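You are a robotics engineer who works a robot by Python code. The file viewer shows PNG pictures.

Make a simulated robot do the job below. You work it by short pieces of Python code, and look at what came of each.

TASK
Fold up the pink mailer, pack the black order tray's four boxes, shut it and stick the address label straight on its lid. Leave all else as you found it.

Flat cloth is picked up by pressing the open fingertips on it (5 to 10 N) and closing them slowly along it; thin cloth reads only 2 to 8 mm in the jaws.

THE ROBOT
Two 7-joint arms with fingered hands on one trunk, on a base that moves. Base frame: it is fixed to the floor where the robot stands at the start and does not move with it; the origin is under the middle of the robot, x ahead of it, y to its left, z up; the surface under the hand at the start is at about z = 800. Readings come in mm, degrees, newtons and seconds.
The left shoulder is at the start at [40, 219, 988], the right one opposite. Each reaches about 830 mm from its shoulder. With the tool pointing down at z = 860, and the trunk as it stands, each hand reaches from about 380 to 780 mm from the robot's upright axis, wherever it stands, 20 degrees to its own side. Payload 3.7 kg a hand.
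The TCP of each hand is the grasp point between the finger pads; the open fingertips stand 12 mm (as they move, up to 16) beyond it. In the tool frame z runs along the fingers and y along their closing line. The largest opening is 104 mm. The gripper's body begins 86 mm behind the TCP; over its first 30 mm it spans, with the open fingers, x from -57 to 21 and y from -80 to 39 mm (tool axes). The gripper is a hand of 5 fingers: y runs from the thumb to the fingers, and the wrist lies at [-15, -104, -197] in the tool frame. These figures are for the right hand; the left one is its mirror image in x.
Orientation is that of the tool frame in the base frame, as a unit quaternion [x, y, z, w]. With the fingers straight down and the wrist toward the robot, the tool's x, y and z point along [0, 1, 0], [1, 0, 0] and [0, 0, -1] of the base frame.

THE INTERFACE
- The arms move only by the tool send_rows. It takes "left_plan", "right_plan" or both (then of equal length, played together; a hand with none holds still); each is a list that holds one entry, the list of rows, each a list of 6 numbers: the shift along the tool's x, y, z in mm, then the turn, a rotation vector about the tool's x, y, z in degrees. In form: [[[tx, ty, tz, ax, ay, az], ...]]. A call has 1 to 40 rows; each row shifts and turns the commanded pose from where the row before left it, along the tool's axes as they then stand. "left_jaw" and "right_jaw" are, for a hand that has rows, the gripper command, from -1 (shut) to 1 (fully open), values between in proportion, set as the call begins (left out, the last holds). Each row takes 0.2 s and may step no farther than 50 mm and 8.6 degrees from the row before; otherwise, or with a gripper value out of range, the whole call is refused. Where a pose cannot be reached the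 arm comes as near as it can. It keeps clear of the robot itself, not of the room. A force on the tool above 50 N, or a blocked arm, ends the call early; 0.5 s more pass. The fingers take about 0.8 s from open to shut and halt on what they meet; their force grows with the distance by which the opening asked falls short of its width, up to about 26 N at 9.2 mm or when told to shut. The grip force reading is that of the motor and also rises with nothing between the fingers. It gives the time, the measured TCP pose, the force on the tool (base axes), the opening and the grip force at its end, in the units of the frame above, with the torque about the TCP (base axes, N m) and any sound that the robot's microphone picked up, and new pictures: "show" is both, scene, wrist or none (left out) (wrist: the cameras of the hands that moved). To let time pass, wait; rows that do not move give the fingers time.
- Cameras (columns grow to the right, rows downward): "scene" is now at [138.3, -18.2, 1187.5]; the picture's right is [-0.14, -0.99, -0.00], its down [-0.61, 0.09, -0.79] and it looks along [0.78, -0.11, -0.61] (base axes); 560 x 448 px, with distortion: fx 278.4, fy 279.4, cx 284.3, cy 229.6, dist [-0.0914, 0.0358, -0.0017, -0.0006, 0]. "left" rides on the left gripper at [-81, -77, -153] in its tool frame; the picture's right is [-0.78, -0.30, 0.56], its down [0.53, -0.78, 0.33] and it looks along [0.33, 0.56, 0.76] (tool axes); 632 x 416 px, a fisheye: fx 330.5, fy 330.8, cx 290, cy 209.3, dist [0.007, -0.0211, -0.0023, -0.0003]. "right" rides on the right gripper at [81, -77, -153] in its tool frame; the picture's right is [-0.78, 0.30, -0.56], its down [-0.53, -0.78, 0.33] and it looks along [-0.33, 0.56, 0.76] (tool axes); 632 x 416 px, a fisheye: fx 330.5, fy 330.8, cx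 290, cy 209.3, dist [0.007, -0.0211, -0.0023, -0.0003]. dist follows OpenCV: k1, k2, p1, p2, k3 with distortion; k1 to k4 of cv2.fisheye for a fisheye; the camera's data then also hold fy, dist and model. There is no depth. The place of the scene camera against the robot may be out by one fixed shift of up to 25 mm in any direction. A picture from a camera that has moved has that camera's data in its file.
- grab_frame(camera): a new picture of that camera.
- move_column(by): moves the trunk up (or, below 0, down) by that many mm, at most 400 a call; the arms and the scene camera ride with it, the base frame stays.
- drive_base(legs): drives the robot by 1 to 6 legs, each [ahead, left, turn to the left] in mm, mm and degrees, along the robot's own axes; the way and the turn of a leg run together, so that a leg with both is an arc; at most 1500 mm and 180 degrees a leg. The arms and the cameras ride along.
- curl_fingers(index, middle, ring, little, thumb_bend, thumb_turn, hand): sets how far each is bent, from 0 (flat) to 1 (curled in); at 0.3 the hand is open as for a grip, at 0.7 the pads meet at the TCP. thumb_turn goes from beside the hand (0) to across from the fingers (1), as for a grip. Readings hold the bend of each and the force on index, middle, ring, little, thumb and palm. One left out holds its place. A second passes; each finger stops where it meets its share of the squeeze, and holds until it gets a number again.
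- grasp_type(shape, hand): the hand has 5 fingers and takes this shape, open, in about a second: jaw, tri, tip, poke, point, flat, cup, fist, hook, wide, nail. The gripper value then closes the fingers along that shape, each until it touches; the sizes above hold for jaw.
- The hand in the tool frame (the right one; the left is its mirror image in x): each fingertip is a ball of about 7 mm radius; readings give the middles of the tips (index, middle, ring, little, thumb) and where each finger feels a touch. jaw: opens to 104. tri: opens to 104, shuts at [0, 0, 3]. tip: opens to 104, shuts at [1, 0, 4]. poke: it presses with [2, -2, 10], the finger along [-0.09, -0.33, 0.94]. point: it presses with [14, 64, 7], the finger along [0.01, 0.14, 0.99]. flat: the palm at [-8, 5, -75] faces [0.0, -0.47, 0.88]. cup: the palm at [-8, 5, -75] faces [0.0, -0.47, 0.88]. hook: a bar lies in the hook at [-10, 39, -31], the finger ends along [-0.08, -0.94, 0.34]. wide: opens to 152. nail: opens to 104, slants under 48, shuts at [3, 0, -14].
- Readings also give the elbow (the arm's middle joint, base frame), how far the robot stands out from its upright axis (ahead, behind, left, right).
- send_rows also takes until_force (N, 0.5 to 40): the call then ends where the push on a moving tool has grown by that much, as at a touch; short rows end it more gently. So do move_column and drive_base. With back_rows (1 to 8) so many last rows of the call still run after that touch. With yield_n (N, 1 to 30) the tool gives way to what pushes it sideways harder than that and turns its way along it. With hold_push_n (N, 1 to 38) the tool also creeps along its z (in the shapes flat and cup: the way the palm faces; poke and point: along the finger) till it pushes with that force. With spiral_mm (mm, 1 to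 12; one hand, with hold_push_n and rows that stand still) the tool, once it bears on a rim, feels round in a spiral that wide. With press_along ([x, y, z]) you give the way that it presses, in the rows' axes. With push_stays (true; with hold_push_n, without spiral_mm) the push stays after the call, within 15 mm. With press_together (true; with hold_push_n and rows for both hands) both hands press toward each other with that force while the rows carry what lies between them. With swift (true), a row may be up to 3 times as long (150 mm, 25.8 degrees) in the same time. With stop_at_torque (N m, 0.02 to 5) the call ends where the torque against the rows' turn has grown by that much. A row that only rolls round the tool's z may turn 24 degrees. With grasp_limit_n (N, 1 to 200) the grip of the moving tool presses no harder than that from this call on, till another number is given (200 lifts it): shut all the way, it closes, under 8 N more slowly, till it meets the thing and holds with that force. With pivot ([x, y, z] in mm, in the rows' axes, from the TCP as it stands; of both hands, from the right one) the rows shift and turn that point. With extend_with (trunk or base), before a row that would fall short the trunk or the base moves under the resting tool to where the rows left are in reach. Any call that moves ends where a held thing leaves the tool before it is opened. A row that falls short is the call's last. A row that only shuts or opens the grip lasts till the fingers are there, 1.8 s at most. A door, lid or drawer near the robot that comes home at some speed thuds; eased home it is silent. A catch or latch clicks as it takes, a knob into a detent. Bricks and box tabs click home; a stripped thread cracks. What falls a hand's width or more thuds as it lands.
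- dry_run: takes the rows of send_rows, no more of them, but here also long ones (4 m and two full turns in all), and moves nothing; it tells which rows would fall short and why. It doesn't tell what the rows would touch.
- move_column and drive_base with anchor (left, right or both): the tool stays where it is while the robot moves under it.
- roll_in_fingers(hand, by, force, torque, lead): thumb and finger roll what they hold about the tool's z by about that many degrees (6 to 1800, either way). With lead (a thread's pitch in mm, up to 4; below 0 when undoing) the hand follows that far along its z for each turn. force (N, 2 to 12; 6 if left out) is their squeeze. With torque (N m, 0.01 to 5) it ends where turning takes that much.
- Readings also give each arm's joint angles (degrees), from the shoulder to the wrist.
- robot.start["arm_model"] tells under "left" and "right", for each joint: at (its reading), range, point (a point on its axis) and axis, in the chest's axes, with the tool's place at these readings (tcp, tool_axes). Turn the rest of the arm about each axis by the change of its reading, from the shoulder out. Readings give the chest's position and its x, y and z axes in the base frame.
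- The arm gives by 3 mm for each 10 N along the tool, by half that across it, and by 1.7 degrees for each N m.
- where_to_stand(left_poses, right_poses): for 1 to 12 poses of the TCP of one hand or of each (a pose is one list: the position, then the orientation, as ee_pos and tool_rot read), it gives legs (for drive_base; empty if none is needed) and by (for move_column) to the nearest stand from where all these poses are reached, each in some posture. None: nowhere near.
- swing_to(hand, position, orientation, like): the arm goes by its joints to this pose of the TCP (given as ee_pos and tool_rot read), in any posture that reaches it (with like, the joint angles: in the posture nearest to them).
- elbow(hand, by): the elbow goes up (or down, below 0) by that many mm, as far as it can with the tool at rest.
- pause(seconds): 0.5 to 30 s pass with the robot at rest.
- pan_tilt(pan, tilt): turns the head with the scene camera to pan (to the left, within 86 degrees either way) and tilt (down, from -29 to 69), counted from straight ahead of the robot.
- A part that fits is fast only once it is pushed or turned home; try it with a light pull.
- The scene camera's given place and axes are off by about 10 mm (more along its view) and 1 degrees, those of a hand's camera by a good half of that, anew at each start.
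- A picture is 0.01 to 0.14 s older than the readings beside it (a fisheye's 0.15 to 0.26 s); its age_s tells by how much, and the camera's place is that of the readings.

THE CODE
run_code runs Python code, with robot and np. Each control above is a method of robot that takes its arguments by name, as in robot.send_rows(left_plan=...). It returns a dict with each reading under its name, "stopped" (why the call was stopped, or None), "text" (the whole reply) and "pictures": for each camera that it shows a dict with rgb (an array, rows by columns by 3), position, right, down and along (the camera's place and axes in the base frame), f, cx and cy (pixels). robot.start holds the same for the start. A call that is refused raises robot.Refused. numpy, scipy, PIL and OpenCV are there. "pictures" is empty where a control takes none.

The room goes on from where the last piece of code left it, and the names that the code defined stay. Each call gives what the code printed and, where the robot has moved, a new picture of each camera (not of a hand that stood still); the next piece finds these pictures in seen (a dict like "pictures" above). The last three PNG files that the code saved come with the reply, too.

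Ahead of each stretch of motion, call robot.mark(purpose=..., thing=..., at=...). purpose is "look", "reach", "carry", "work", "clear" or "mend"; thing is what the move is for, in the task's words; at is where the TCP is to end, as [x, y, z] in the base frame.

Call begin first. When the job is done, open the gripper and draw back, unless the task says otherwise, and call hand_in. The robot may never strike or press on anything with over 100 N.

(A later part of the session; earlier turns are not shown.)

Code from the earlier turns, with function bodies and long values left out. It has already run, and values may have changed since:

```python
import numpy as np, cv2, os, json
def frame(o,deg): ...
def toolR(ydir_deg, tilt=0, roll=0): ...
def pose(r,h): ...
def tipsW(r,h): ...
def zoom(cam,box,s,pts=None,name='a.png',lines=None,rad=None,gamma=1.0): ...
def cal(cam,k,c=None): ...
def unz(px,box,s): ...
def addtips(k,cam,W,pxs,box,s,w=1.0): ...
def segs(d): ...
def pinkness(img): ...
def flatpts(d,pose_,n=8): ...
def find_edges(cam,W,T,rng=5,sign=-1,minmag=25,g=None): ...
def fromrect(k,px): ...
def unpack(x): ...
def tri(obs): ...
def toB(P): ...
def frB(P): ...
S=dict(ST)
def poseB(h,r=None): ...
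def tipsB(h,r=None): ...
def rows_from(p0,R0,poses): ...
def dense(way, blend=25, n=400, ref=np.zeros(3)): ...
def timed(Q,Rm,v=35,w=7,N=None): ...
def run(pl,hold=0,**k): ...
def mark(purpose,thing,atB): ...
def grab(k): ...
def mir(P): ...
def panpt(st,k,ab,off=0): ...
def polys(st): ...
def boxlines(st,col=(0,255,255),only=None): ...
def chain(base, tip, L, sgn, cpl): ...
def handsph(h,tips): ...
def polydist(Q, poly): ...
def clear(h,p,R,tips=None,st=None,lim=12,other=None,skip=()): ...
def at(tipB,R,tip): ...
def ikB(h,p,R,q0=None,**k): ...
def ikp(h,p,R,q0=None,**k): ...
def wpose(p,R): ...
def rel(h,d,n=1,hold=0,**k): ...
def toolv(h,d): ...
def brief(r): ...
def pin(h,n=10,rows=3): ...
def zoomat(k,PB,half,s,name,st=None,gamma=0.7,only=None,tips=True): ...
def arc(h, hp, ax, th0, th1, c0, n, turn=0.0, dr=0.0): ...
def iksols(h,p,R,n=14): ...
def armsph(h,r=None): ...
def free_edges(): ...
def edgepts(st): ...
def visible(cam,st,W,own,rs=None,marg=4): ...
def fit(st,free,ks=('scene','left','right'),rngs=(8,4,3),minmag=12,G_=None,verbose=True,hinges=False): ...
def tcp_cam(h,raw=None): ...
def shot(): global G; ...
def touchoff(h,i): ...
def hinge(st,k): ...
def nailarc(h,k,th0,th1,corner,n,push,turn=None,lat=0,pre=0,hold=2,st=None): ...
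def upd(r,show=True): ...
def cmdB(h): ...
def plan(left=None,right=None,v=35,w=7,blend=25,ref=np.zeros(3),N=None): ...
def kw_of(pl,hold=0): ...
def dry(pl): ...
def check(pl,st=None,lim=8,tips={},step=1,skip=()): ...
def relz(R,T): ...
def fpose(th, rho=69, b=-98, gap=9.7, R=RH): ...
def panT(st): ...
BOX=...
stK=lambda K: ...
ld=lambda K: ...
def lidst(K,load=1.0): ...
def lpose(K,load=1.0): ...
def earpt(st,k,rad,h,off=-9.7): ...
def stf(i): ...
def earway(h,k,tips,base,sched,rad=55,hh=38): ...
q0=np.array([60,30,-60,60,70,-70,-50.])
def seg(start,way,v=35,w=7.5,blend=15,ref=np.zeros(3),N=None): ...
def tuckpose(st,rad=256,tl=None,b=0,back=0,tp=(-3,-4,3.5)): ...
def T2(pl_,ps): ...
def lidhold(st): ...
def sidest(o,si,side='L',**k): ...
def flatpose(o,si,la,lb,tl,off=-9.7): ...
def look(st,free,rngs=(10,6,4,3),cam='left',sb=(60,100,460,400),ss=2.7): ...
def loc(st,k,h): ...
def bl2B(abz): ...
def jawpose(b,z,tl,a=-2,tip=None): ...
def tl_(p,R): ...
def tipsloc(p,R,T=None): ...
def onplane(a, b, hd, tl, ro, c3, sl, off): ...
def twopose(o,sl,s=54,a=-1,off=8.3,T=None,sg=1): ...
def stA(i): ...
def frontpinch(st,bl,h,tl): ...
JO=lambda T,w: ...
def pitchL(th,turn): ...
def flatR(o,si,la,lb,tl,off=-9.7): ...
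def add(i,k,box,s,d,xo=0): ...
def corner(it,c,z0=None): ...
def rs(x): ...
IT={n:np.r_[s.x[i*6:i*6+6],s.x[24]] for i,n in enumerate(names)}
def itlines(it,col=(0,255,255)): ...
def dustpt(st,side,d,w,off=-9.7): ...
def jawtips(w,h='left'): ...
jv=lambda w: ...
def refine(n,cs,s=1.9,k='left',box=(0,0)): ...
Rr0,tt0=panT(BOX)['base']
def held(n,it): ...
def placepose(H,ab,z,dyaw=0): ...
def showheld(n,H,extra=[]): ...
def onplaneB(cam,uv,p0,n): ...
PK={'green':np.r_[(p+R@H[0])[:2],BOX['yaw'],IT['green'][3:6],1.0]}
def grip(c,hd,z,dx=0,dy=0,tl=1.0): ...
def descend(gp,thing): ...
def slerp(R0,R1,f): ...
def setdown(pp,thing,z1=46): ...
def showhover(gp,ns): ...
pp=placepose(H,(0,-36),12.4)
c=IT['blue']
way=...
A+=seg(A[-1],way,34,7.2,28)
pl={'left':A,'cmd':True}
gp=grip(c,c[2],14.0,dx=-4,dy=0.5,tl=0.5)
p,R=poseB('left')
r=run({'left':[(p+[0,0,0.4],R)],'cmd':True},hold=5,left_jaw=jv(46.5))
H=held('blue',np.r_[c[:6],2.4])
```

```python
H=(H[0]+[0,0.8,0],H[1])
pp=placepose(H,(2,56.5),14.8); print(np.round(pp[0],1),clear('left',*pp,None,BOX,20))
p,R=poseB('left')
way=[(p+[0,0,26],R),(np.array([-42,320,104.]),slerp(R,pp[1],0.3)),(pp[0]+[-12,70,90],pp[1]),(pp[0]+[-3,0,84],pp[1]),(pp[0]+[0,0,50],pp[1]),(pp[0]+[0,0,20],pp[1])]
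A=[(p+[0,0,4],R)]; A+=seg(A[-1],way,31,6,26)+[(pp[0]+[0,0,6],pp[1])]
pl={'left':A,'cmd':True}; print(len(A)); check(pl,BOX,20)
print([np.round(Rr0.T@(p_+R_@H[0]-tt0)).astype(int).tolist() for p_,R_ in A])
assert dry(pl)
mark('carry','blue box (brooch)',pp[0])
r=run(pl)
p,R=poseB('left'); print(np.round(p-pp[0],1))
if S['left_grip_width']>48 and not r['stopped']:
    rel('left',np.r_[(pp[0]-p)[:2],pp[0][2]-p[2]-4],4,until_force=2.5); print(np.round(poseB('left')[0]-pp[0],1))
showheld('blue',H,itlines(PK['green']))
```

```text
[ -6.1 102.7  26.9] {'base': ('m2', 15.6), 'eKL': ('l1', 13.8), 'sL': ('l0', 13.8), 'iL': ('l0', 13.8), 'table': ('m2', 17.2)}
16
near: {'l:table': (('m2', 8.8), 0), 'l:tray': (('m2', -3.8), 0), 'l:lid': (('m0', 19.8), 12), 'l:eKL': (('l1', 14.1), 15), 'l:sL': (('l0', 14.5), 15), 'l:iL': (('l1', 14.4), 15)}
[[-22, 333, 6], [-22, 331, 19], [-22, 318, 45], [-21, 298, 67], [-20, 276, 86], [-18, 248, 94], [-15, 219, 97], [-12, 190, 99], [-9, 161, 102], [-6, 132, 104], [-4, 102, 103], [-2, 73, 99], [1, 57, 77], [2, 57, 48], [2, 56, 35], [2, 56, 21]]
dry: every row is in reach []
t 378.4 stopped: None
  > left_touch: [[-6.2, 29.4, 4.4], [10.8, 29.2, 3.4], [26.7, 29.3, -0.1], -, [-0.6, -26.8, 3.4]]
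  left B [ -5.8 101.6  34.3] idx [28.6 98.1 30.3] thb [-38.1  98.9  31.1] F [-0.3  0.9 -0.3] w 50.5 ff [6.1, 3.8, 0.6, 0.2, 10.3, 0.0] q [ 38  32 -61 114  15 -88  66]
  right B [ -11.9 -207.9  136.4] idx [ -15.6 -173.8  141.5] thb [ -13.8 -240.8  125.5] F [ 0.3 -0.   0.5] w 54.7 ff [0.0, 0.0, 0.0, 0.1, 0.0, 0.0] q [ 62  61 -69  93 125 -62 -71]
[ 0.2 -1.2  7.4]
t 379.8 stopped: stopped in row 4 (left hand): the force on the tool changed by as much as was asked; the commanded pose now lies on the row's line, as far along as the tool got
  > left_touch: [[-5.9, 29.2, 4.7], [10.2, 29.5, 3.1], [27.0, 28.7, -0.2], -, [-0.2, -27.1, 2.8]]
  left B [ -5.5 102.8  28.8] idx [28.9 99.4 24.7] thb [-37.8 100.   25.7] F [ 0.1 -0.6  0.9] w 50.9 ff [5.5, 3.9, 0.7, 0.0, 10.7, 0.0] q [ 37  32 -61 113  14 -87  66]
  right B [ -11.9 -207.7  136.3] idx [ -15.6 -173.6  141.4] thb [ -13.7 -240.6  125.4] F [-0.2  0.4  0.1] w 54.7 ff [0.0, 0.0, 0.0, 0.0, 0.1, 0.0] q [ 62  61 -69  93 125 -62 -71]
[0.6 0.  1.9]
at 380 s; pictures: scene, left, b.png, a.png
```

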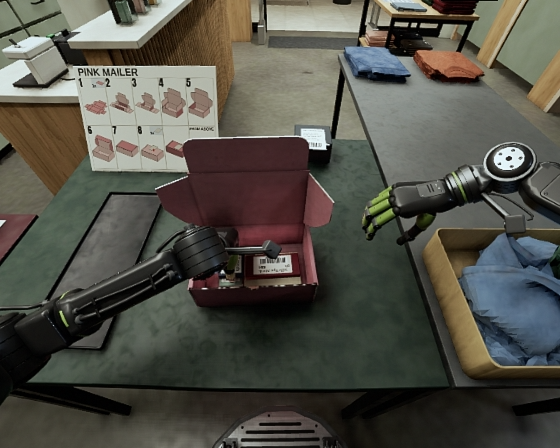

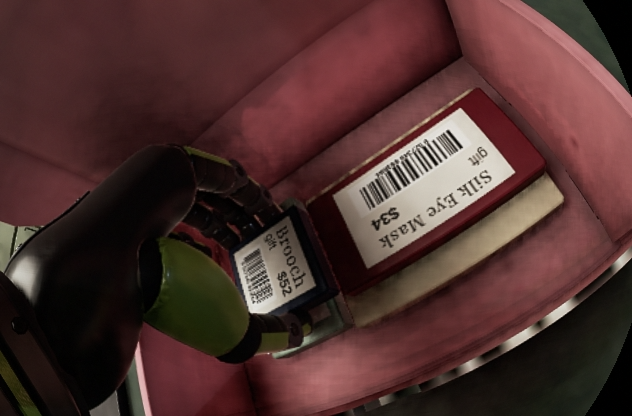

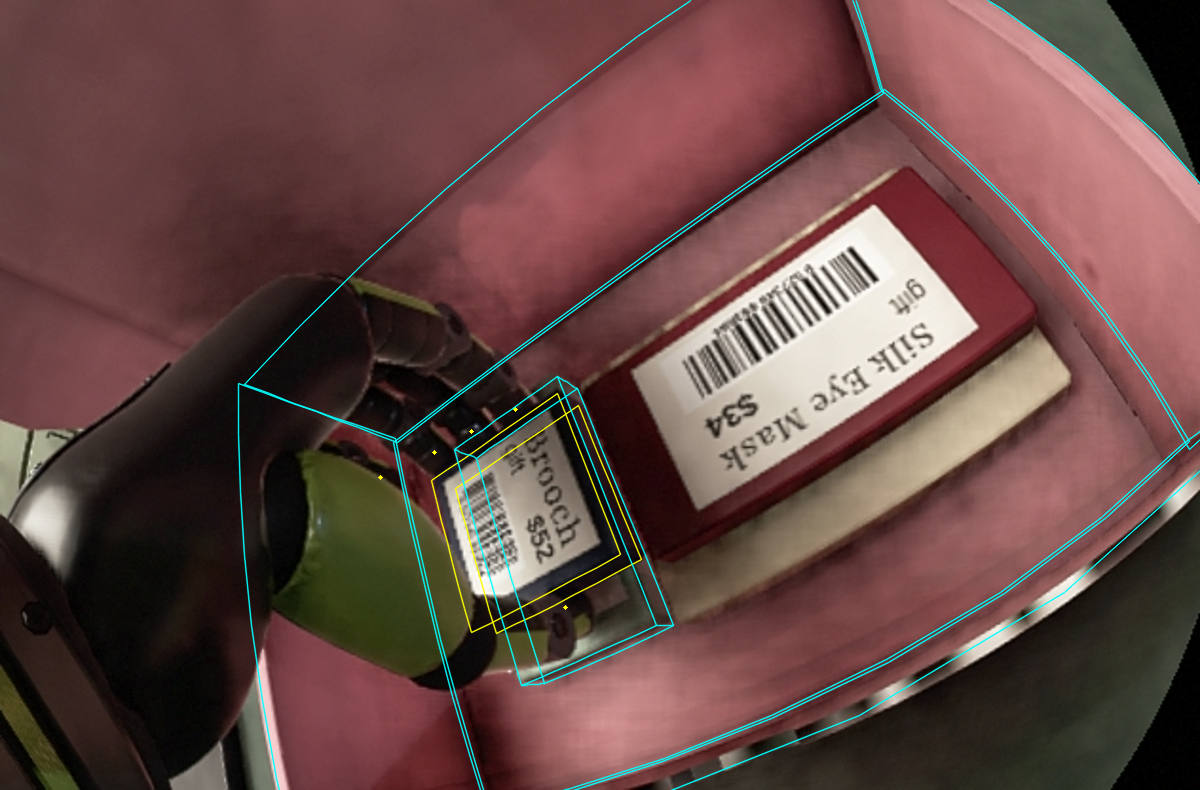

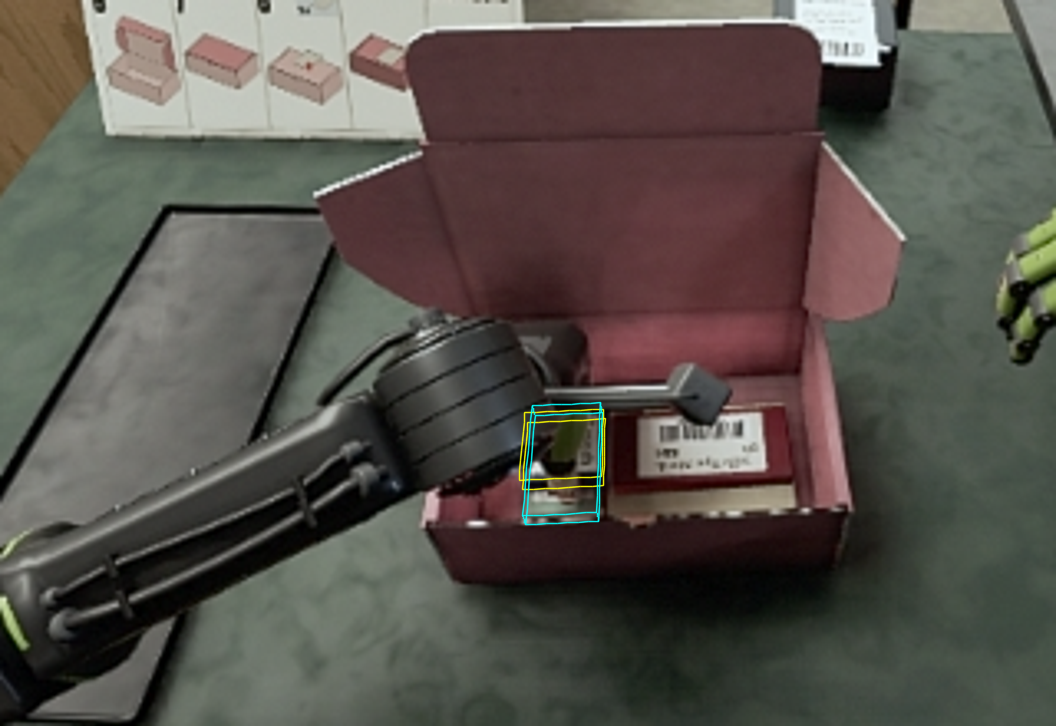

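```python
p,R=poseB('left'); PK['blue']=np.r_[(p+R@H[0])[:2],BOX['yaw'],IT['blue'][3:6],15.5]
b=fit(dict(BOX),['x','y','yaw','K','lid','F'],rngs=(6,4,3))
BOX.update(x=-6.3,y=50.4,yaw=3.5,K=90.5,lid=2.2,F=85.5); Rr0,tt0=panT(BOX)['base']; yaw=BOX['yaw']
for ro in(-20,20): print(ro,np.round(toolR(90,0,ro)[:,2],2))
gR=(bl2B((-45,-121,50)),toolR(yaw+90,4,-20)); 
if gR[1][0,2]<0: gR=(gR[0],toolR(yaw+90,4,20))
print(np.round(tipsloc(*gR,jawtips(6,'right')),0))
for l in(2,13,18): print(l,clear('right',*gR,jawtips(6,'right'),dict(BOX,lid=l),25,skip=('i2','m2','r2','l2','t2')))
print(np.round(ikB('right',*gR)[0]))
T100=jawtips(100)
sc=[(0,90.5,2.2,-55,85,56,-22),(8,91,8,-55,82,57,-9),(22,91,12,-56,80,57,-8),(45,91,12,-58,80,56,-8),(72,90,10,-60,84,55,-8),(100,89,5,-56,88,54,-8),(130,87,2,-42,92,54,-8),(155,86,0,-24,94,54,-9),(177,85,-2,-6,95,54,-9.7)]
sts=[dict(BOX,dL=e,K=K,lid=l) for e,K,l,*_ in sc]
wD=[at(dustpt(st,'L',s_[4],s_[5],s_[6]),toolR(yaw+s_[3],30),T100[0]) for st,s_ in zip(sts,sc)]
q=q0; oth=('right',*gR,jawtips(6,'right'))
for (p,R),st in zip(wD,sts):
    q,e,ea,pts=ikB('left',p,R,q); print(st['dL'],np.round(tipsloc(p,R,T100)[[0,4]]).astype(int).tolist(),np.round(q).astype(int),round(e,1),clear('left',p,R,T100,st,12,other=oth,skip=('i2',)))
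```

```text
fit {'x': '-7.8±0.9', 'y': '50.4±0.4', 'yaw': '3.3±0.2', 'K': '91.4±0.9', 'lid': '1.2±1.1', 'F': '87.9±0.6'} {'scene': 78, 'left': 7, 'right': 63} med 0.59
-20 [ 0.34 -0.   -0.94]
20 [-0.34  0.   -0.94]
[[ -49. -111.   44.]
 [ -33. -111.   51.]
 [ -19. -111.   59.]
 [ -10. -112.   77.]
 [ -44. -131.   46.]]
2 {'F': ('i0', 10.4), 'eFR': ('t1', 9.1), 'oR': ('t1', 5.9), 'sR': ('r1', 7.5), 'iR': ('r1', 5.9)}
13 {'F': ('i0', 10.4), 'eFR': ('t1', 9.1), 'dR': ('palm', 25.0), 'oR': ('t1', 5.9), 'sR': ('r1', 7.5), 'iR': ('r1', 5.9)}
18 {'F': ('i0', 10.4), 'eFR': ('t1', 9.1), 'dR': ('palm', 14.7), 'oR': ('t1', 5.9), 'sR': ('r1', 7.5), 'iR': ('r1', 5.9)}
[ 48.  46. -70. 112.  71. -46. -45.]
0 [[96, 168, 164], [44, 253, 108]] [ 17  46  -5  94  98 -58 -53] 0.0 {'dL': ('i1', -0.6)}
8 [[65, 169, 159], [13, 254, 103]] [  9  43   4 100  94 -62 -52] 0.0 {'dL': ('i1', -6.4)}
22 [[46, 167, 153], [-5, 253, 97]] [  5  42   7 103  94 -63 -53] 0.0 {'dL': ('i1', -2.7)}
45 [[26, 156, 148], [-21, 244, 92]] [  2  42   8 106  95 -63 -53] 0.0 {'dL': ('i1', 1.7)}
72 [[15, 136, 152], [-29, 225, 96]] [  2  42   5 109  95 -62 -52] 0.0 {'dL': ('i1', 5.0)}
100 [[20, 110, 162], [-30, 195, 106]] [  2  43   1 115  87 -55 -41] 0.0 {'dL': ('m2', 6.2)}
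130 [[39, 83, 171], [-31, 154, 115]] [  2  43  -8 125  57 -46 -10] 0.0 {'dL': ('m2', 1.6)}
155 [[61, 66, 174], [-27, 112, 118]] [  6  32 -17 132  18 -57  19] 0.0 {'lid': ('r2', 10.4), 'dL': ('m2', 0.5)}
177 [[86, 58, 173], [-12, 75, 118]] [ 11  19 -28 129 -12 -72  34] 0.0 {'lid': ('m2', 1.9), 'dL': ('m2', -0.1)}
at 380 s; pictures: none, as the robot has not moved
```

```python
sc[0]=(0,90.5,2.2,-62,85,56,-28); sc[1]=(8,91,8,-62,82,57,-11); sc[2]=(22,91,12,-61,80,57,-9); sc[3]=(45,91,12,-60,80,56,-8)
wD=[at(dustpt(st,'L',s_[4],s_[5],s_[6]),toolR(yaw+s_[3],30),T100[0]) for st,s_ in zip(sts,sc)]
gR=(bl2B((-43,-121,50)),toolR(yaw+90,4,-18))
pL,RL=poseB('left'); pR,RR=cmdB('right')
AL1=[(pL,RL),(pL+[0,0,1],RL),(pL+[-1,0,15],RL),(pL+[-3,0,46],RL),(pL+[-7,3,76],RL),(pL+[-12,14,98],slerp(RL,wD[0][1],0.05)),(pL+[-17,36,108],slerp(RL,wD[0][1],0.13))]
wayL=[at(bl2B((10,185,150)),toolR(yaw-32,14),T100[0]),at(bl2B((55,222,160)),toolR(yaw-52,26),T100[0]),at(bl2B((108,212,165)),toolR(yaw-60,30),T100[0]),wD[0]]
AL2=seg(AL1[-1],wayL,30,7,22,T100[0])
up=-gR[1][:,2]
AR=seg((pR,RR),[(gR[0]+up*66+[6,-12,0],slerp(RR,gR[1],0.9)),(gR[0]+up*40,gR[1]),gR],22,6,15,N=len(AL1)+3)
n1=len(AL1); AR1=AR[:n1]; AR2=AR[n1:]; AR2+=[AR2[-1]]*(len(AL2)-len(AR2))
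p1={'left':AL1,'right':AR1,'cmd':True}; p2={'left':AL2,'right':AR2,'cmd':True}
check(p1,BOX,12,tips={'left':jawtips(64)}); check(p2,BOX,14,tips={'left':T100}); print(len(AL2))
print(dry({'left':AL1+AL2,'right':AR1+AR2,'cmd':True}))
```

```text
near: {}
near: {'l:dL': (('i1', 9.6), 11)}
12
dry: every row is in reach []
True
at 380 s; pictures: scene
```

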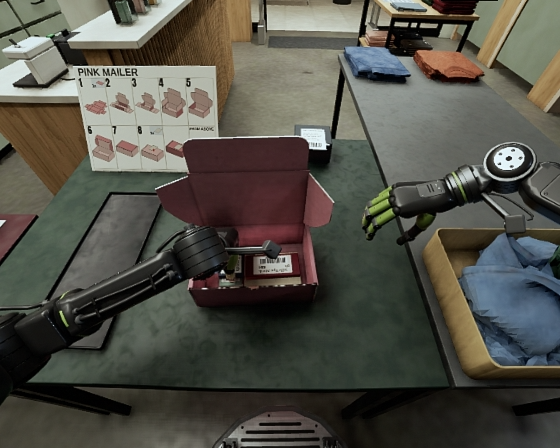

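```python
mark('clear','blue box (brooch)',AL1[-1][0])
r=run(p1,left_jaw=jv(64))
mark('reach','left lid flap of the pink mailer',wD[0][0])
r=run(p2,left_jaw=jv(100))
b=look(BOX,['x','y','yaw','K','lid','dL'],rngs=(6,4,3),cam=('left','right'),sb=(60,90,460,390))
print(loc(b,'base','right'),loc(b,'dL','left'))
```

```text
t 382.2 stopped: None
  left B [-24.9 141.  134.5] idx [ 14.1 131.6 133.9] thb [-64.3 143.2 129.2] F [-0.3  0.3  0.6] w 64.6 ff [0.0, 0.0, 0.0, 0.0, 0.1, 0.0] q [ 41  43 -50 130  28 -90  58]
  right B [-54.8 -83.1 100.7] idx [-61.4 -49.2  98. ] thb [ -51.7 -117.4   96.1] F [-0.6 -0.  -0.8] w 54.7 ff [0.1, 0.0, 0.0, 0.0, 0.1, 0.0] q [ 64  52 -81 118  81 -43 -40]
t 385.8 stopped: None
  left B [ 63.4 271.9 138.4] idx [ 84.7 226.7 162.7] thb [ 37.8 312.1 107.8] F [0.6 0.2 0.3] w 95.7 ff [0.0, 0.0, 0.0, 0.1, 0.0, 0.0] q [ 36  61 -39  84 127 -49 -70]
  right B [-42.  -74.1  48.8] idx [-48.8 -40.3  45.3] thb [ -38.6 -108.5   45. ] F [-0.3 -0.8  0.4] w 54.7 ff [0.0, 0.1, 0.0, 0.0, 0.0, 0.0] q [ 60  48 -84 111  77 -40 -43]
fit {'x': '-5.2±0.5', 'y': '50.7±0.4', 'yaw': '3.3±0.2', 'K': '93.2±0.7', 'lid': '-0.6±0.9', 'dL': '0.0±0.9'} {'scene': 97, 'left': 61, 'right': 32} med 0.81
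[[ -48.7  -88.3   45.3]
 [ -34.   -88.4   50.6]
 [ -18.5  -87.8   59.3]
 [  -8.4  -86.2   74.6]
 [ -42.5 -157.    45. ]] [[241.6 170.5 -29.9]
 [241.7 177.  -44.9]
 [244.7 185.6 -58.8]
 [258.6 203.7 -68.4]
 [188.7 258.5  14.4]]
at 386 s; pictures: scene, right, left, b.png, c.png, a.png
```

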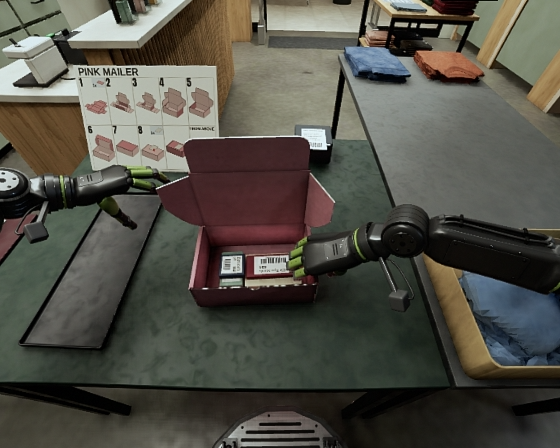

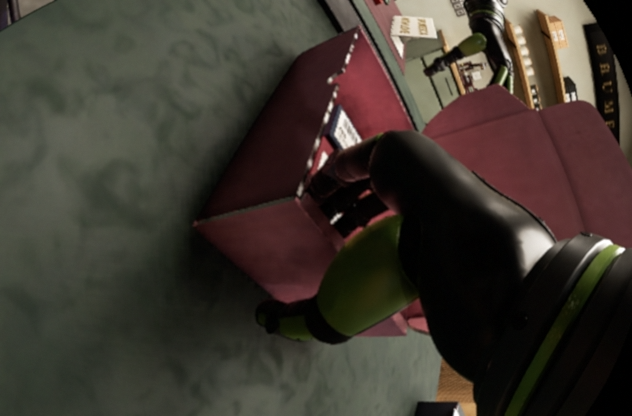

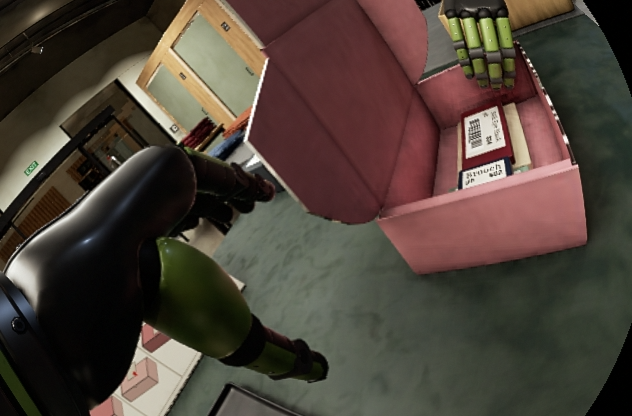

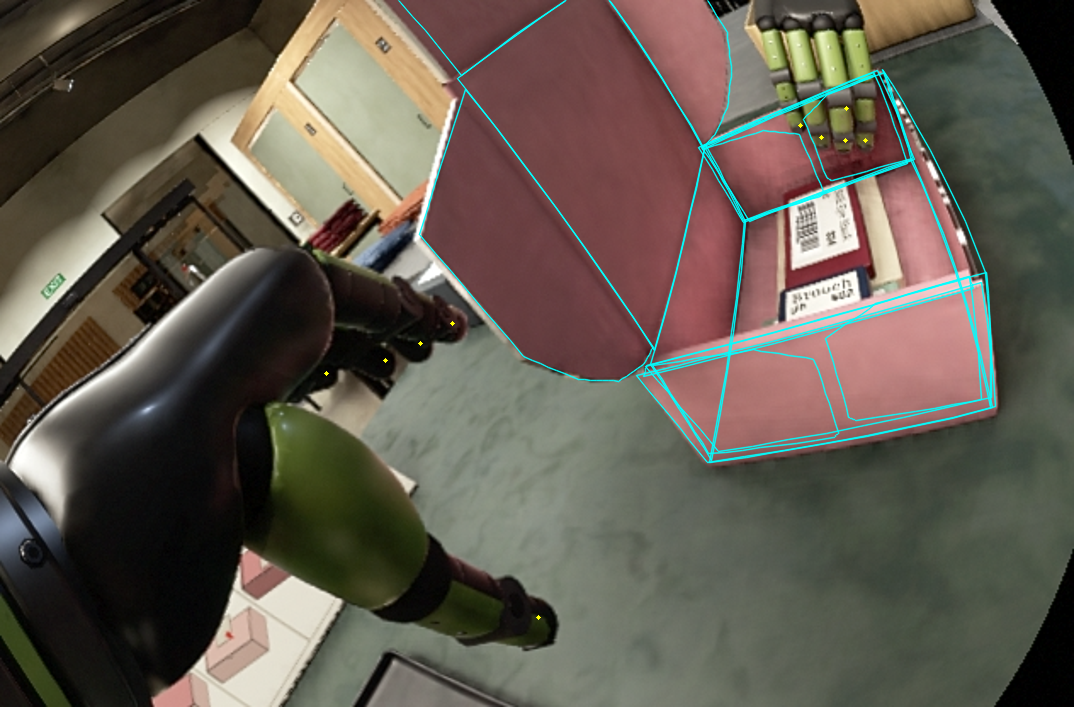

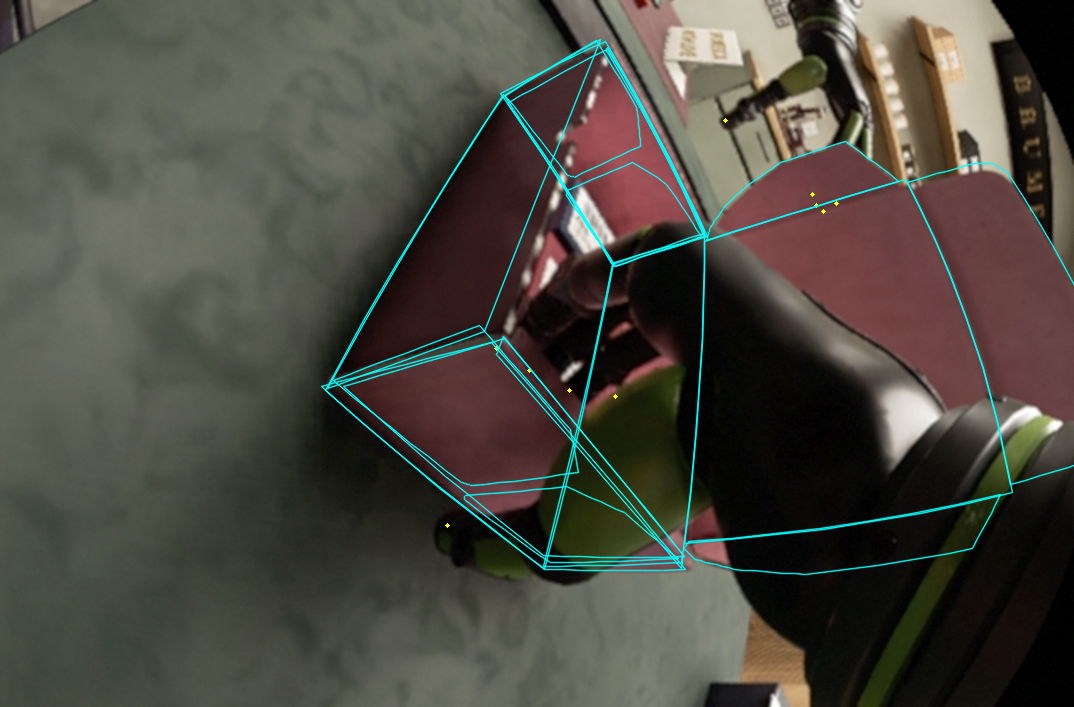

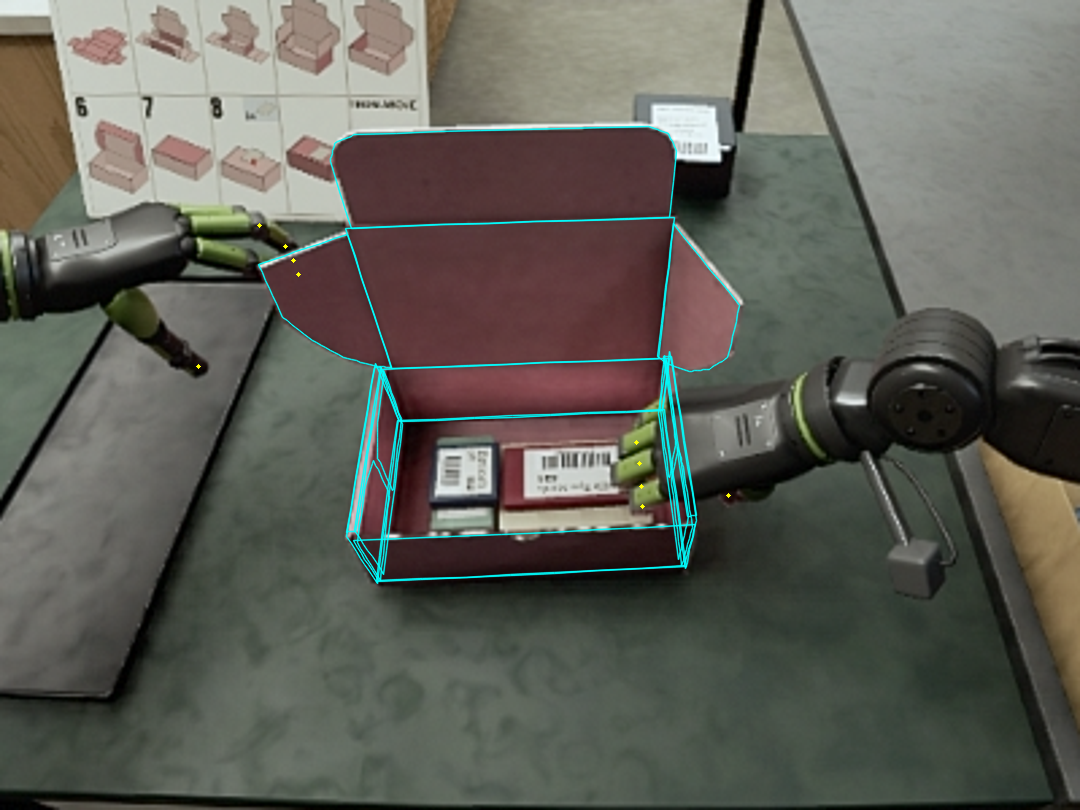

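```python
BOX.update(x=-5.8,y=50.6,yaw=3.3,F=88); Rr0,tt0=panT(BOX)['base']; yaw=BOX['yaw']
p,R=cmdB('right')
mark('reach','right wall of the pink mailer (hold it)',p+[0,1.5,0])
r=run({'right':[(p+[0,1.5,0],R)],'cmd':True},hold=7,right_jaw=-1)
r=pin('right',11,4)
print(loc(BOX,'base','right'))
```

```text
t 387.9 stopped: None
  > left_mean force: [-0.12, 0.05, -0.21]
  > right_mean force: [0.02, 0.32, 0.39]
  > right_touch: [[5.7, 3.8, 2.3], [-11.0, 3.9, 3.8], [-28.1, 3.8, -0.1], [-43.0, 5.0, -11.8], [-0.2, -4.3, 2.9]]
  left B [ 64.1 270.4 138.4] idx [ 85.4 225.2 162.7] thb [ 38.5 310.6 107.8] F [ 0.6 -0.6  0.7] w 95.7 ff [0.0, 0.1, 0.0, 0.0, 0.0, 0.1] q [ 36  61 -39  85 126 -49 -70]
  right B [-42.2 -73.   48.8] idx [-47.8 -63.3  44.7] thb [-41.  -83.4  45.8] F [-0.7  0.3  1. ] w 6.7 ff [1.6, 2.8, 2.2, 1.7, 7.8, 0.0] q [ 60  47 -84 111  76 -40 -43]
t 388.9 stopped: None
  > left_mean force: [-0.18, -0.09, -0.09]
  > right_mean force: [-1.55, -0.74, 8.52]
  > right_touch: [[6.3, 4.6, 2.1], [-9.8, 4.5, 2.6], [-27.8, 3.2, -0.4], [-42.4, 2.9, -13.7], [1.2, -6.0, 2.4]]
  left B [ 63.9 270.3 138.1] idx [ 85.2 225.1 162.4] thb [ 38.3 310.5 107.5] F [-0.   0.2 -0.1] w 95.7 ff [0.0, 0.0, 0.0, 0.0, 0.1, 0.1] q [ 37  60 -39  84 126 -50 -70]
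  right B [-41.4 -72.3  47.8] idx [-47.1 -62.6  43.7] thb [-40.8 -81.4  45. ] F [-2.  -1.8 11.8] w 6.4 ff [12.2, 8.5, 3.5, 1.8, 26.9, 0.0] q [ 60  47 -84 110  77 -39 -43]
[[ -47.7 -110.6   43.7]
 [ -32.3 -110.8   47.5]
 [ -17.3 -112.7   57.4]
 [  -6.1 -112.8   72.8]
 [ -42.5 -129.8   45. ]]
at 389 s; pictures: scene, right
```

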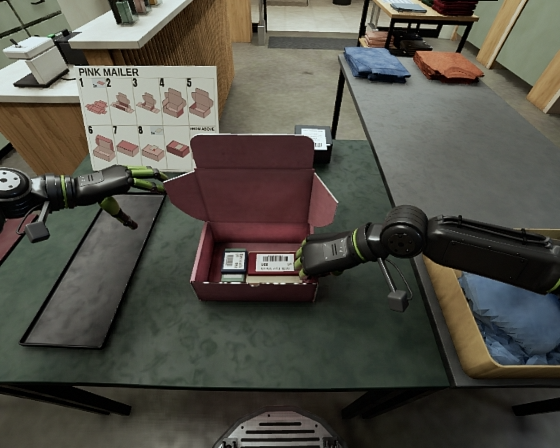

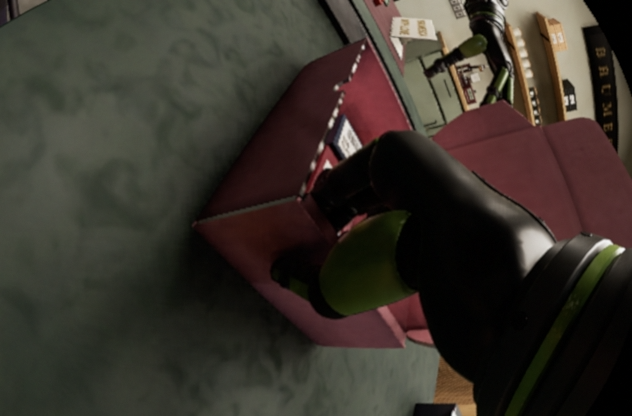

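```python
b=look(dict(BOX,x=2,y=48,yaw=-0.5),['x','y','yaw','K','lid','dL'],rngs=(10,6,4,3),cam=('left','right'),sb=(60,90,460,390))
print(loc(b,'dL','left'))
```

```text
fit {'x': '-0.6±0.3', 'y': '46.8±0.3', 'yaw': '-0.6±0.1', 'K': '91.8±1.0', 'lid': '0.2±1.3', 'dL': '3.5±1.5'} {'scene': 97, 'left': 67, 'right': 43} med 0.74
[[242.1 178.4 -15.1]
 [242.5 185.  -30.1]
 [245.6 193.6 -43.8]
 [259.6 211.8 -53.2]
 [188.9 266.2  29.3]]
at 389 s; pictures: b.png, c.png, a.png
```

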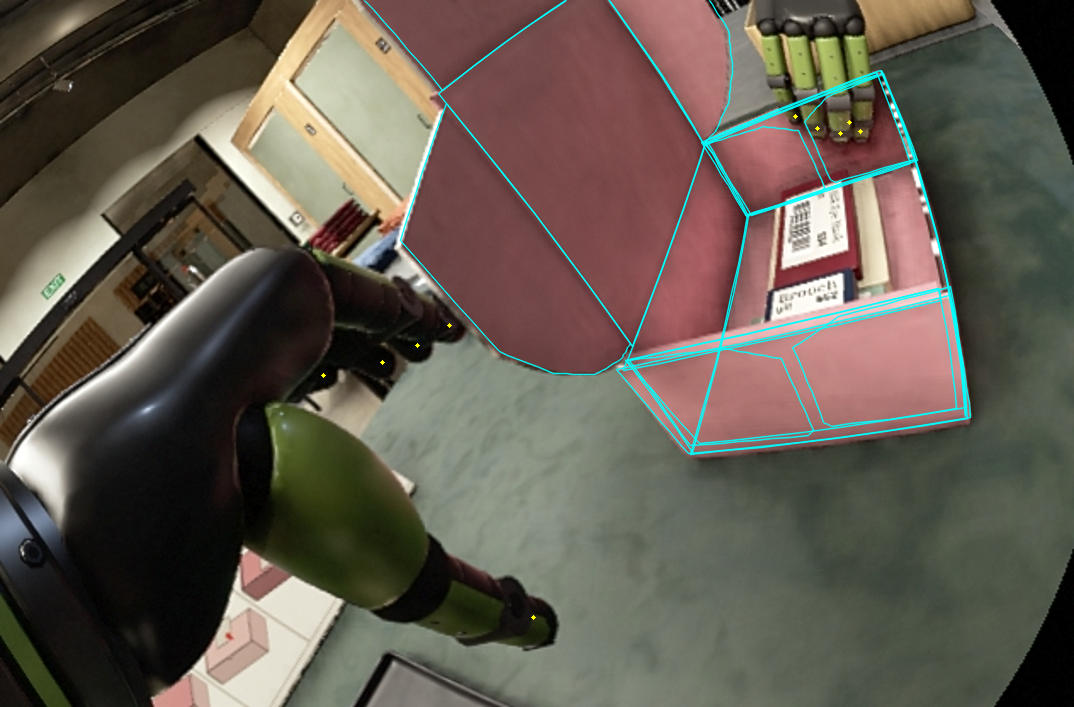

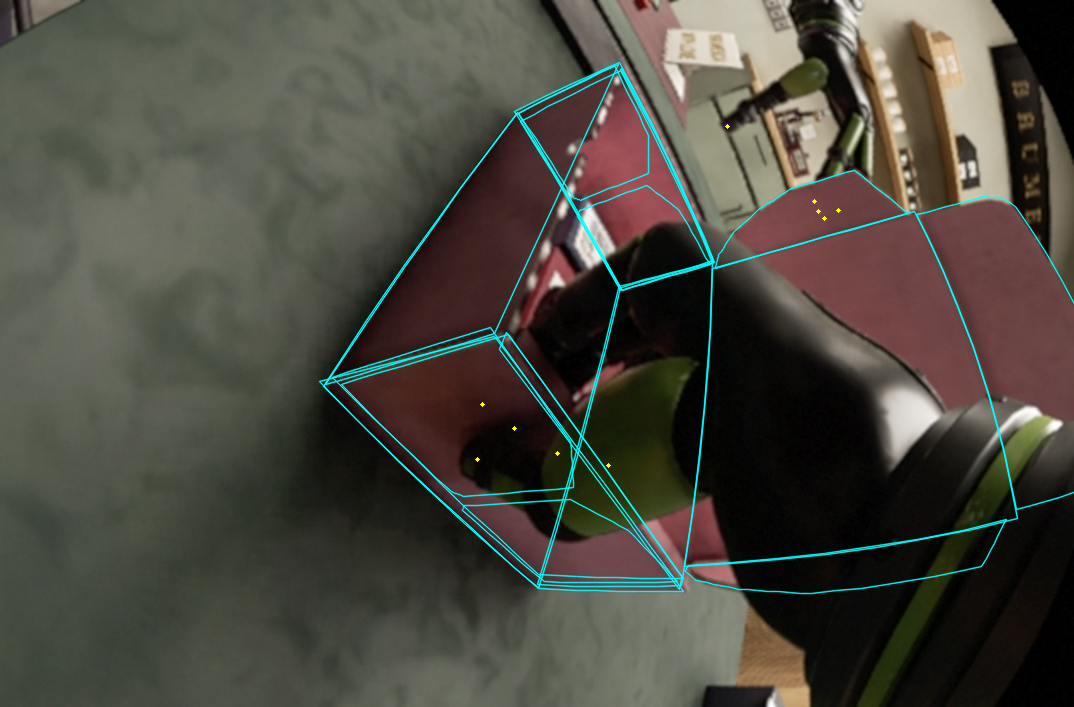

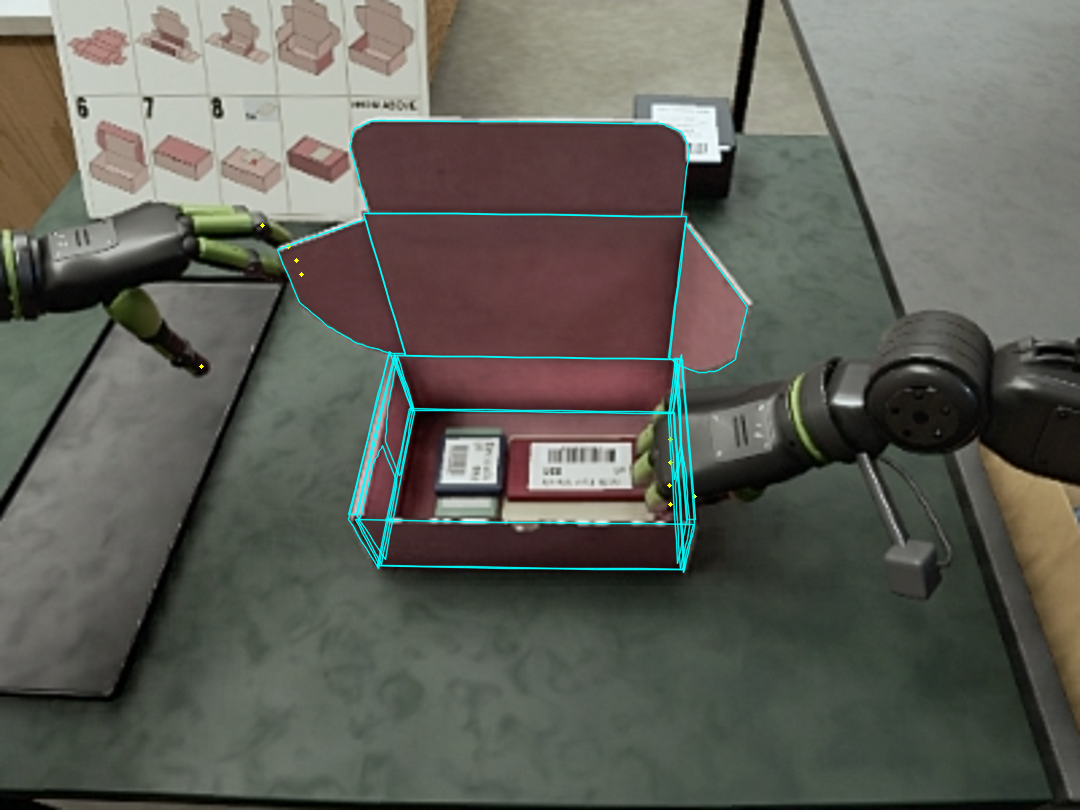

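```python
BOX.update(x=-0.8,y=46.8,yaw=-0.6,K=91,lid=1); Rr0,tt0=panT(BOX)['base']
B1=dict(BOX,x=-3.5,y=48.8,yaw=1.5)
sc=[(0,91,1,-62,83,54,-15),(8,91,8,-62,82,55,-10),(22,91,12,-61,80,56,-9),(45,91,12,-60,80,56,-8),(72,90,10,-60,84,55,-8)]
sts=[dict(BOX if i==0 else B1,dL=s_[0],K=s_[1],lid=s_[2]) for i,s_ in enumerate(sc)]
wD=[at(dustpt(st,'L',s_[4],s_[5],s_[6]),toolR(2+s_[3],30),T100[0]) for st,s_ in zip(sts,sc)]
Sw=seg(cmdB('left'),wD,15,6,6,T100[0]); print(len(Sw),[np.round(p+R@T100[0]).astype(int).tolist() for p,R in Sw]); pl={'left':Sw,'cmd':True}; assert dry(pl)
mark('work','left lid flap of the pink mailer (fold it in)',wD[-1][0])
r=run(pl,hold=1)
b=look(dict(sts[-1],dL=68,lid=12),['x','y','yaw','lid','dL'],rngs=(14,9,5,3),cam=('left','right'),sb=(60,90,460,390))
print(loc(b,'dL','left'))
```

```text
9 [[88, 218, 163], [79, 214, 161], [65, 217, 160], [52, 218, 157], [39, 216, 153], [28, 211, 150], [17, 203, 149], [11, 190, 151], [8, 185, 152]]
dry: every row is in reach []
t 391.4 stopped: None
  > left_touch: [[-11.1, 64.4, 7.3], -, -, -, -]
  > right_touch: [[6.5, 4.8, 2.3], [-10.4, 4.1, 2.9], [-27.2, 3.7, 0.1], [-41.1, 3.3, -12.8], [0.2, -4.8, 1.5]]
  left B [-14.1 233.8 127. ] idx [  6.8 186.7 152.6] thb [-39.9 274.   96.5] F [ 0.9  3.1 -0.1] w 95.7 ff [2.3, 0.0, 0.1, 0.0, 0.1, 0.0] q [ 21  71 -35 106 128 -35 -68]
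  right B [-41.5 -72.   48.3] idx [-47.  -62.7  43.2] thb [-40.9 -81.1  45.3] F [-1.  -1.1 11.6] w 5.7 ff [10.6, 8.2, 4.2, 2.5, 26.4, 0.0] q [ 60  47 -84 110  77 -39 -43]
fit {'x': '-3.5±0.4', 'y': '48.4±0.3', 'yaw': '1.7±0.1', 'lid': '9.5±0.1', 'dL': '71.1±0.7'} {'scene': 83, 'left': 65, 'right': 44} med 0.63
[[242.3 169.2  -8.8]
 [239.1 157.7 -22.2]
 [240.4 147.5 -35.1]
 [253.  143.3 -56.1]
 [194.2 247.8 -75.6]]
at 391 s; pictures: scene, left, b.png, c.png, a.png
```

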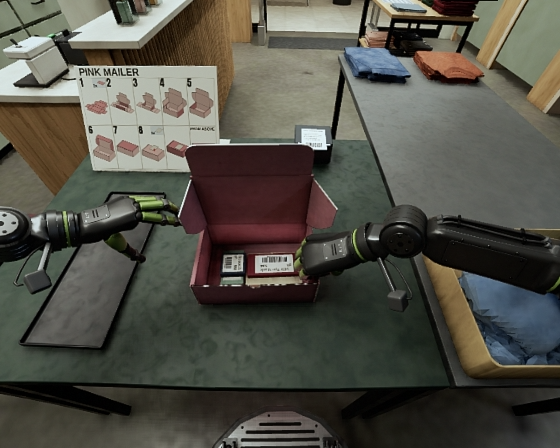

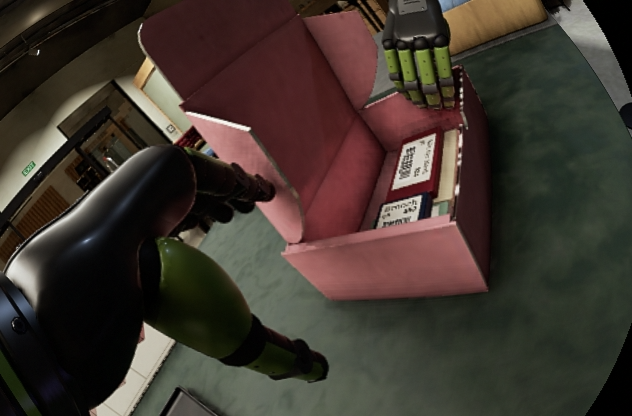

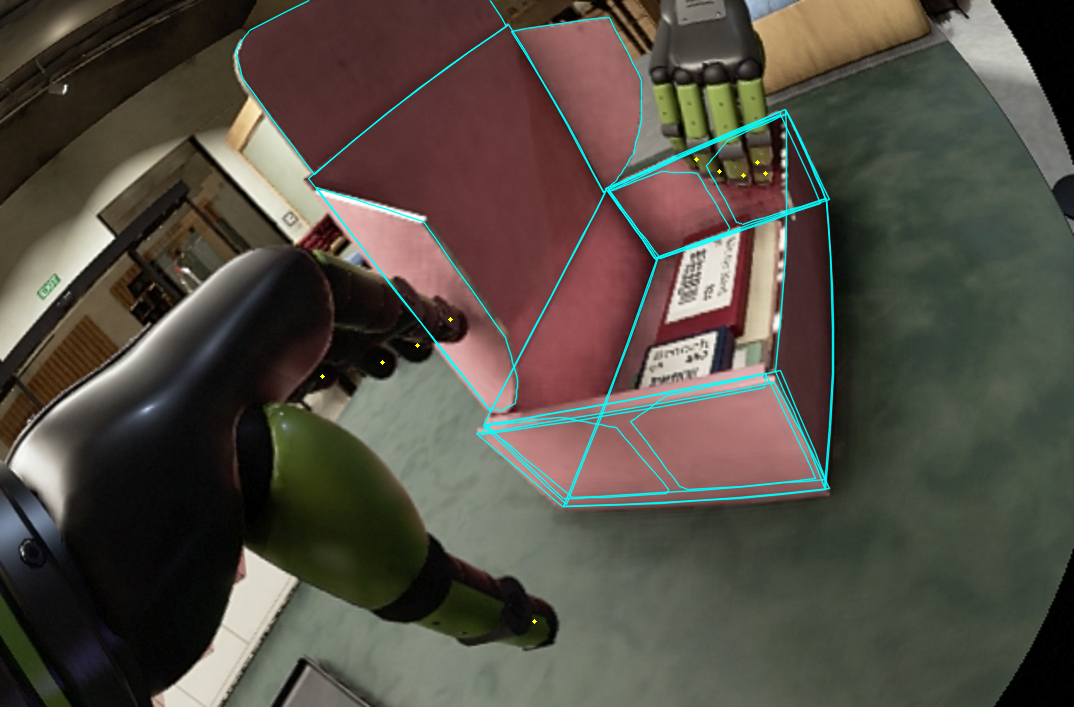

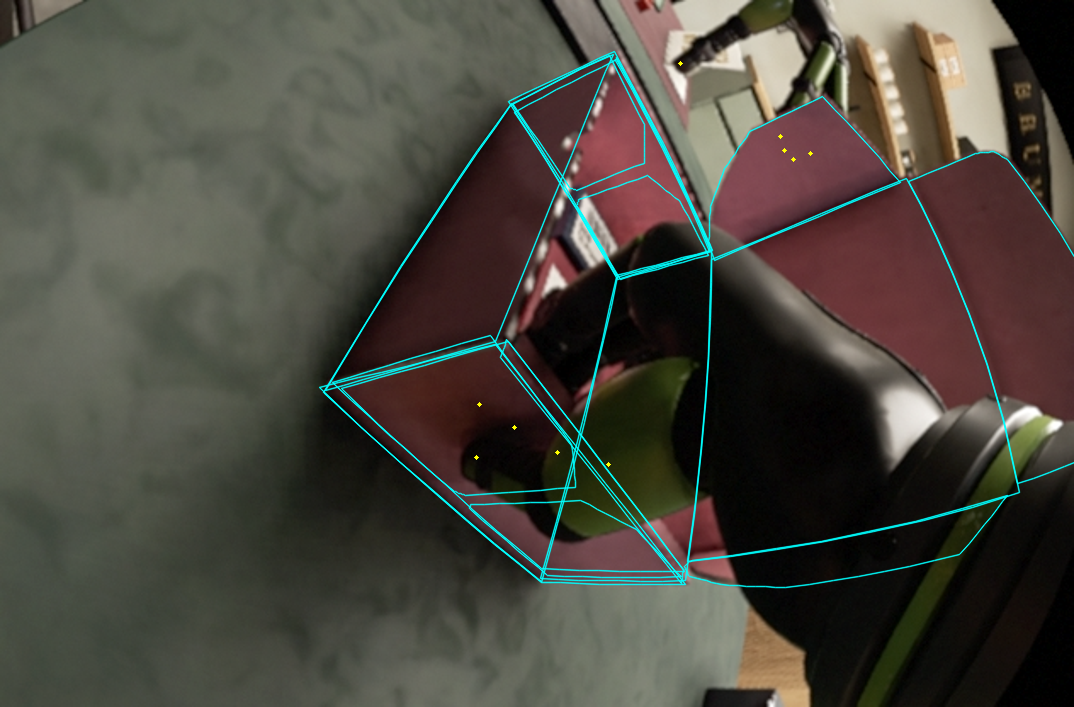

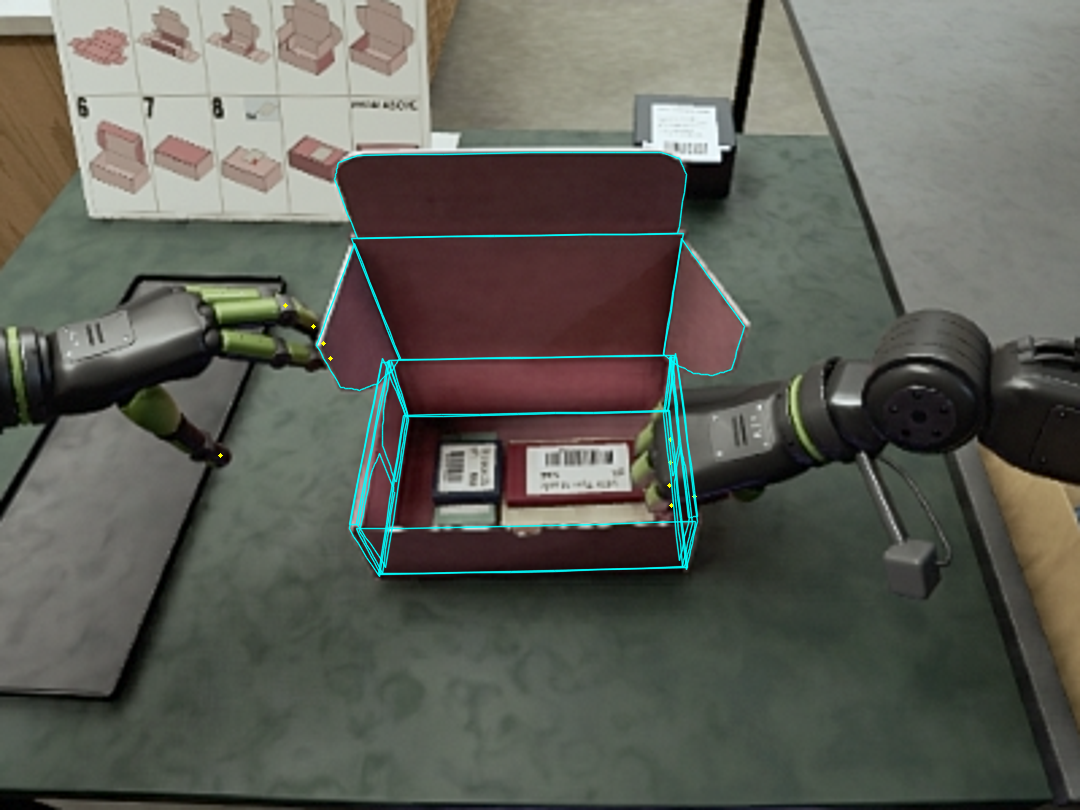

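```python
B1=dict(BOX,x=-2,y=47.5,yaw=0.3)
sc=[(100,90,4,-56,88,54,-8.5),(120,89,2,-47,91,54,-9),(140,88,1,-35,93,54,-9)]
sts=[dict(B1,dL=s_[0],K=s_[1],lid=s_[2]) for i,s_ in enumerate(sc)]
wD=[at(dustpt(st,'L',s_[4],s_[5],s_[6]),toolR(s_[3],30),T100[0]) for st,s_ in zip(sts,sc)]
Sw=seg(cmdB('left'),wD,14,6,6,T100[0]); print(len(Sw),[np.round(p+R@T100[0]).astype(int).tolist() for p,R in Sw]); pl={'left':Sw,'cmd':True}; assert dry(pl)
check(pl,dict(sts[-1],dL=175),14)
mark('work','left lid flap of the pink mailer (fold it in)',wD[-1][0])
r=run(pl,hold=1)
b=look(dict(sts[-1],dL=136),['x','y','yaw','K','lid','dL'],rngs=(14,9,5,3),cam=('left','right'),sb=(60,90,460,390))
print(loc(b,'dL','left'))
```

```text
8 [[9, 182, 154], [12, 171, 158], [15, 160, 161], [20, 150, 164], [25, 141, 168], [31, 133, 169], [37, 127, 171], [40, 123, 172]]
dry: every row is in reach []
near: {}
t 394.3 stopped: None
  > left_touch: [[-10.1, 65.4, 7.4], -, -, -, -]
  > right_touch: [[5.9, 5.4, 2.4], [-9.2, 3.7, 2.5], [-27.0, 1.7, -0.4], [-40.8, 1.9, -14.7], [1.5, -4.4, 2.6]]
  left B [  4.4 157.  145.6] idx [ 43.8 122.6 171.8] thb [-34.9 183.8 114.8] F [-0.6  0.9  0.8] w 94.5 ff [1.2, 0.0, 0.0, 0.1, 0.0, 0.0] q [ 22  61 -38 125  35 -31  28]
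  right B [-40.1 -72.6  47.7] idx [-45.6 -63.3  42.7] thb [-39.6 -81.7  44.7] F [-1.7 -1.6 11.1] w 5.7 ff [11.8, 7.7, 2.7, 0.8, 24.9, 0.1] q [ 60  47 -84 110  76 -39 -43]
fit {'x': '7.0±0.4', 'y': '43.6±0.2', 'yaw': '-1.9±0.1', 'K': '92.4±0.6', 'lid': '-7.4±0.9', 'dL': '132.6±0.6'} {'scene': 95, 'left': 84, 'right': 40} med 0.75
[[ 247.8  169.8  -11.3]
 [ 247.7  154.4  -16.3]
 [ 251.9  139.3  -21.5]
 [ 266.   127.   -37.8]
 [ 184.   185.8 -105.4]]
at 394 s; pictures: scene, left, b.png, c.png, a.png
```

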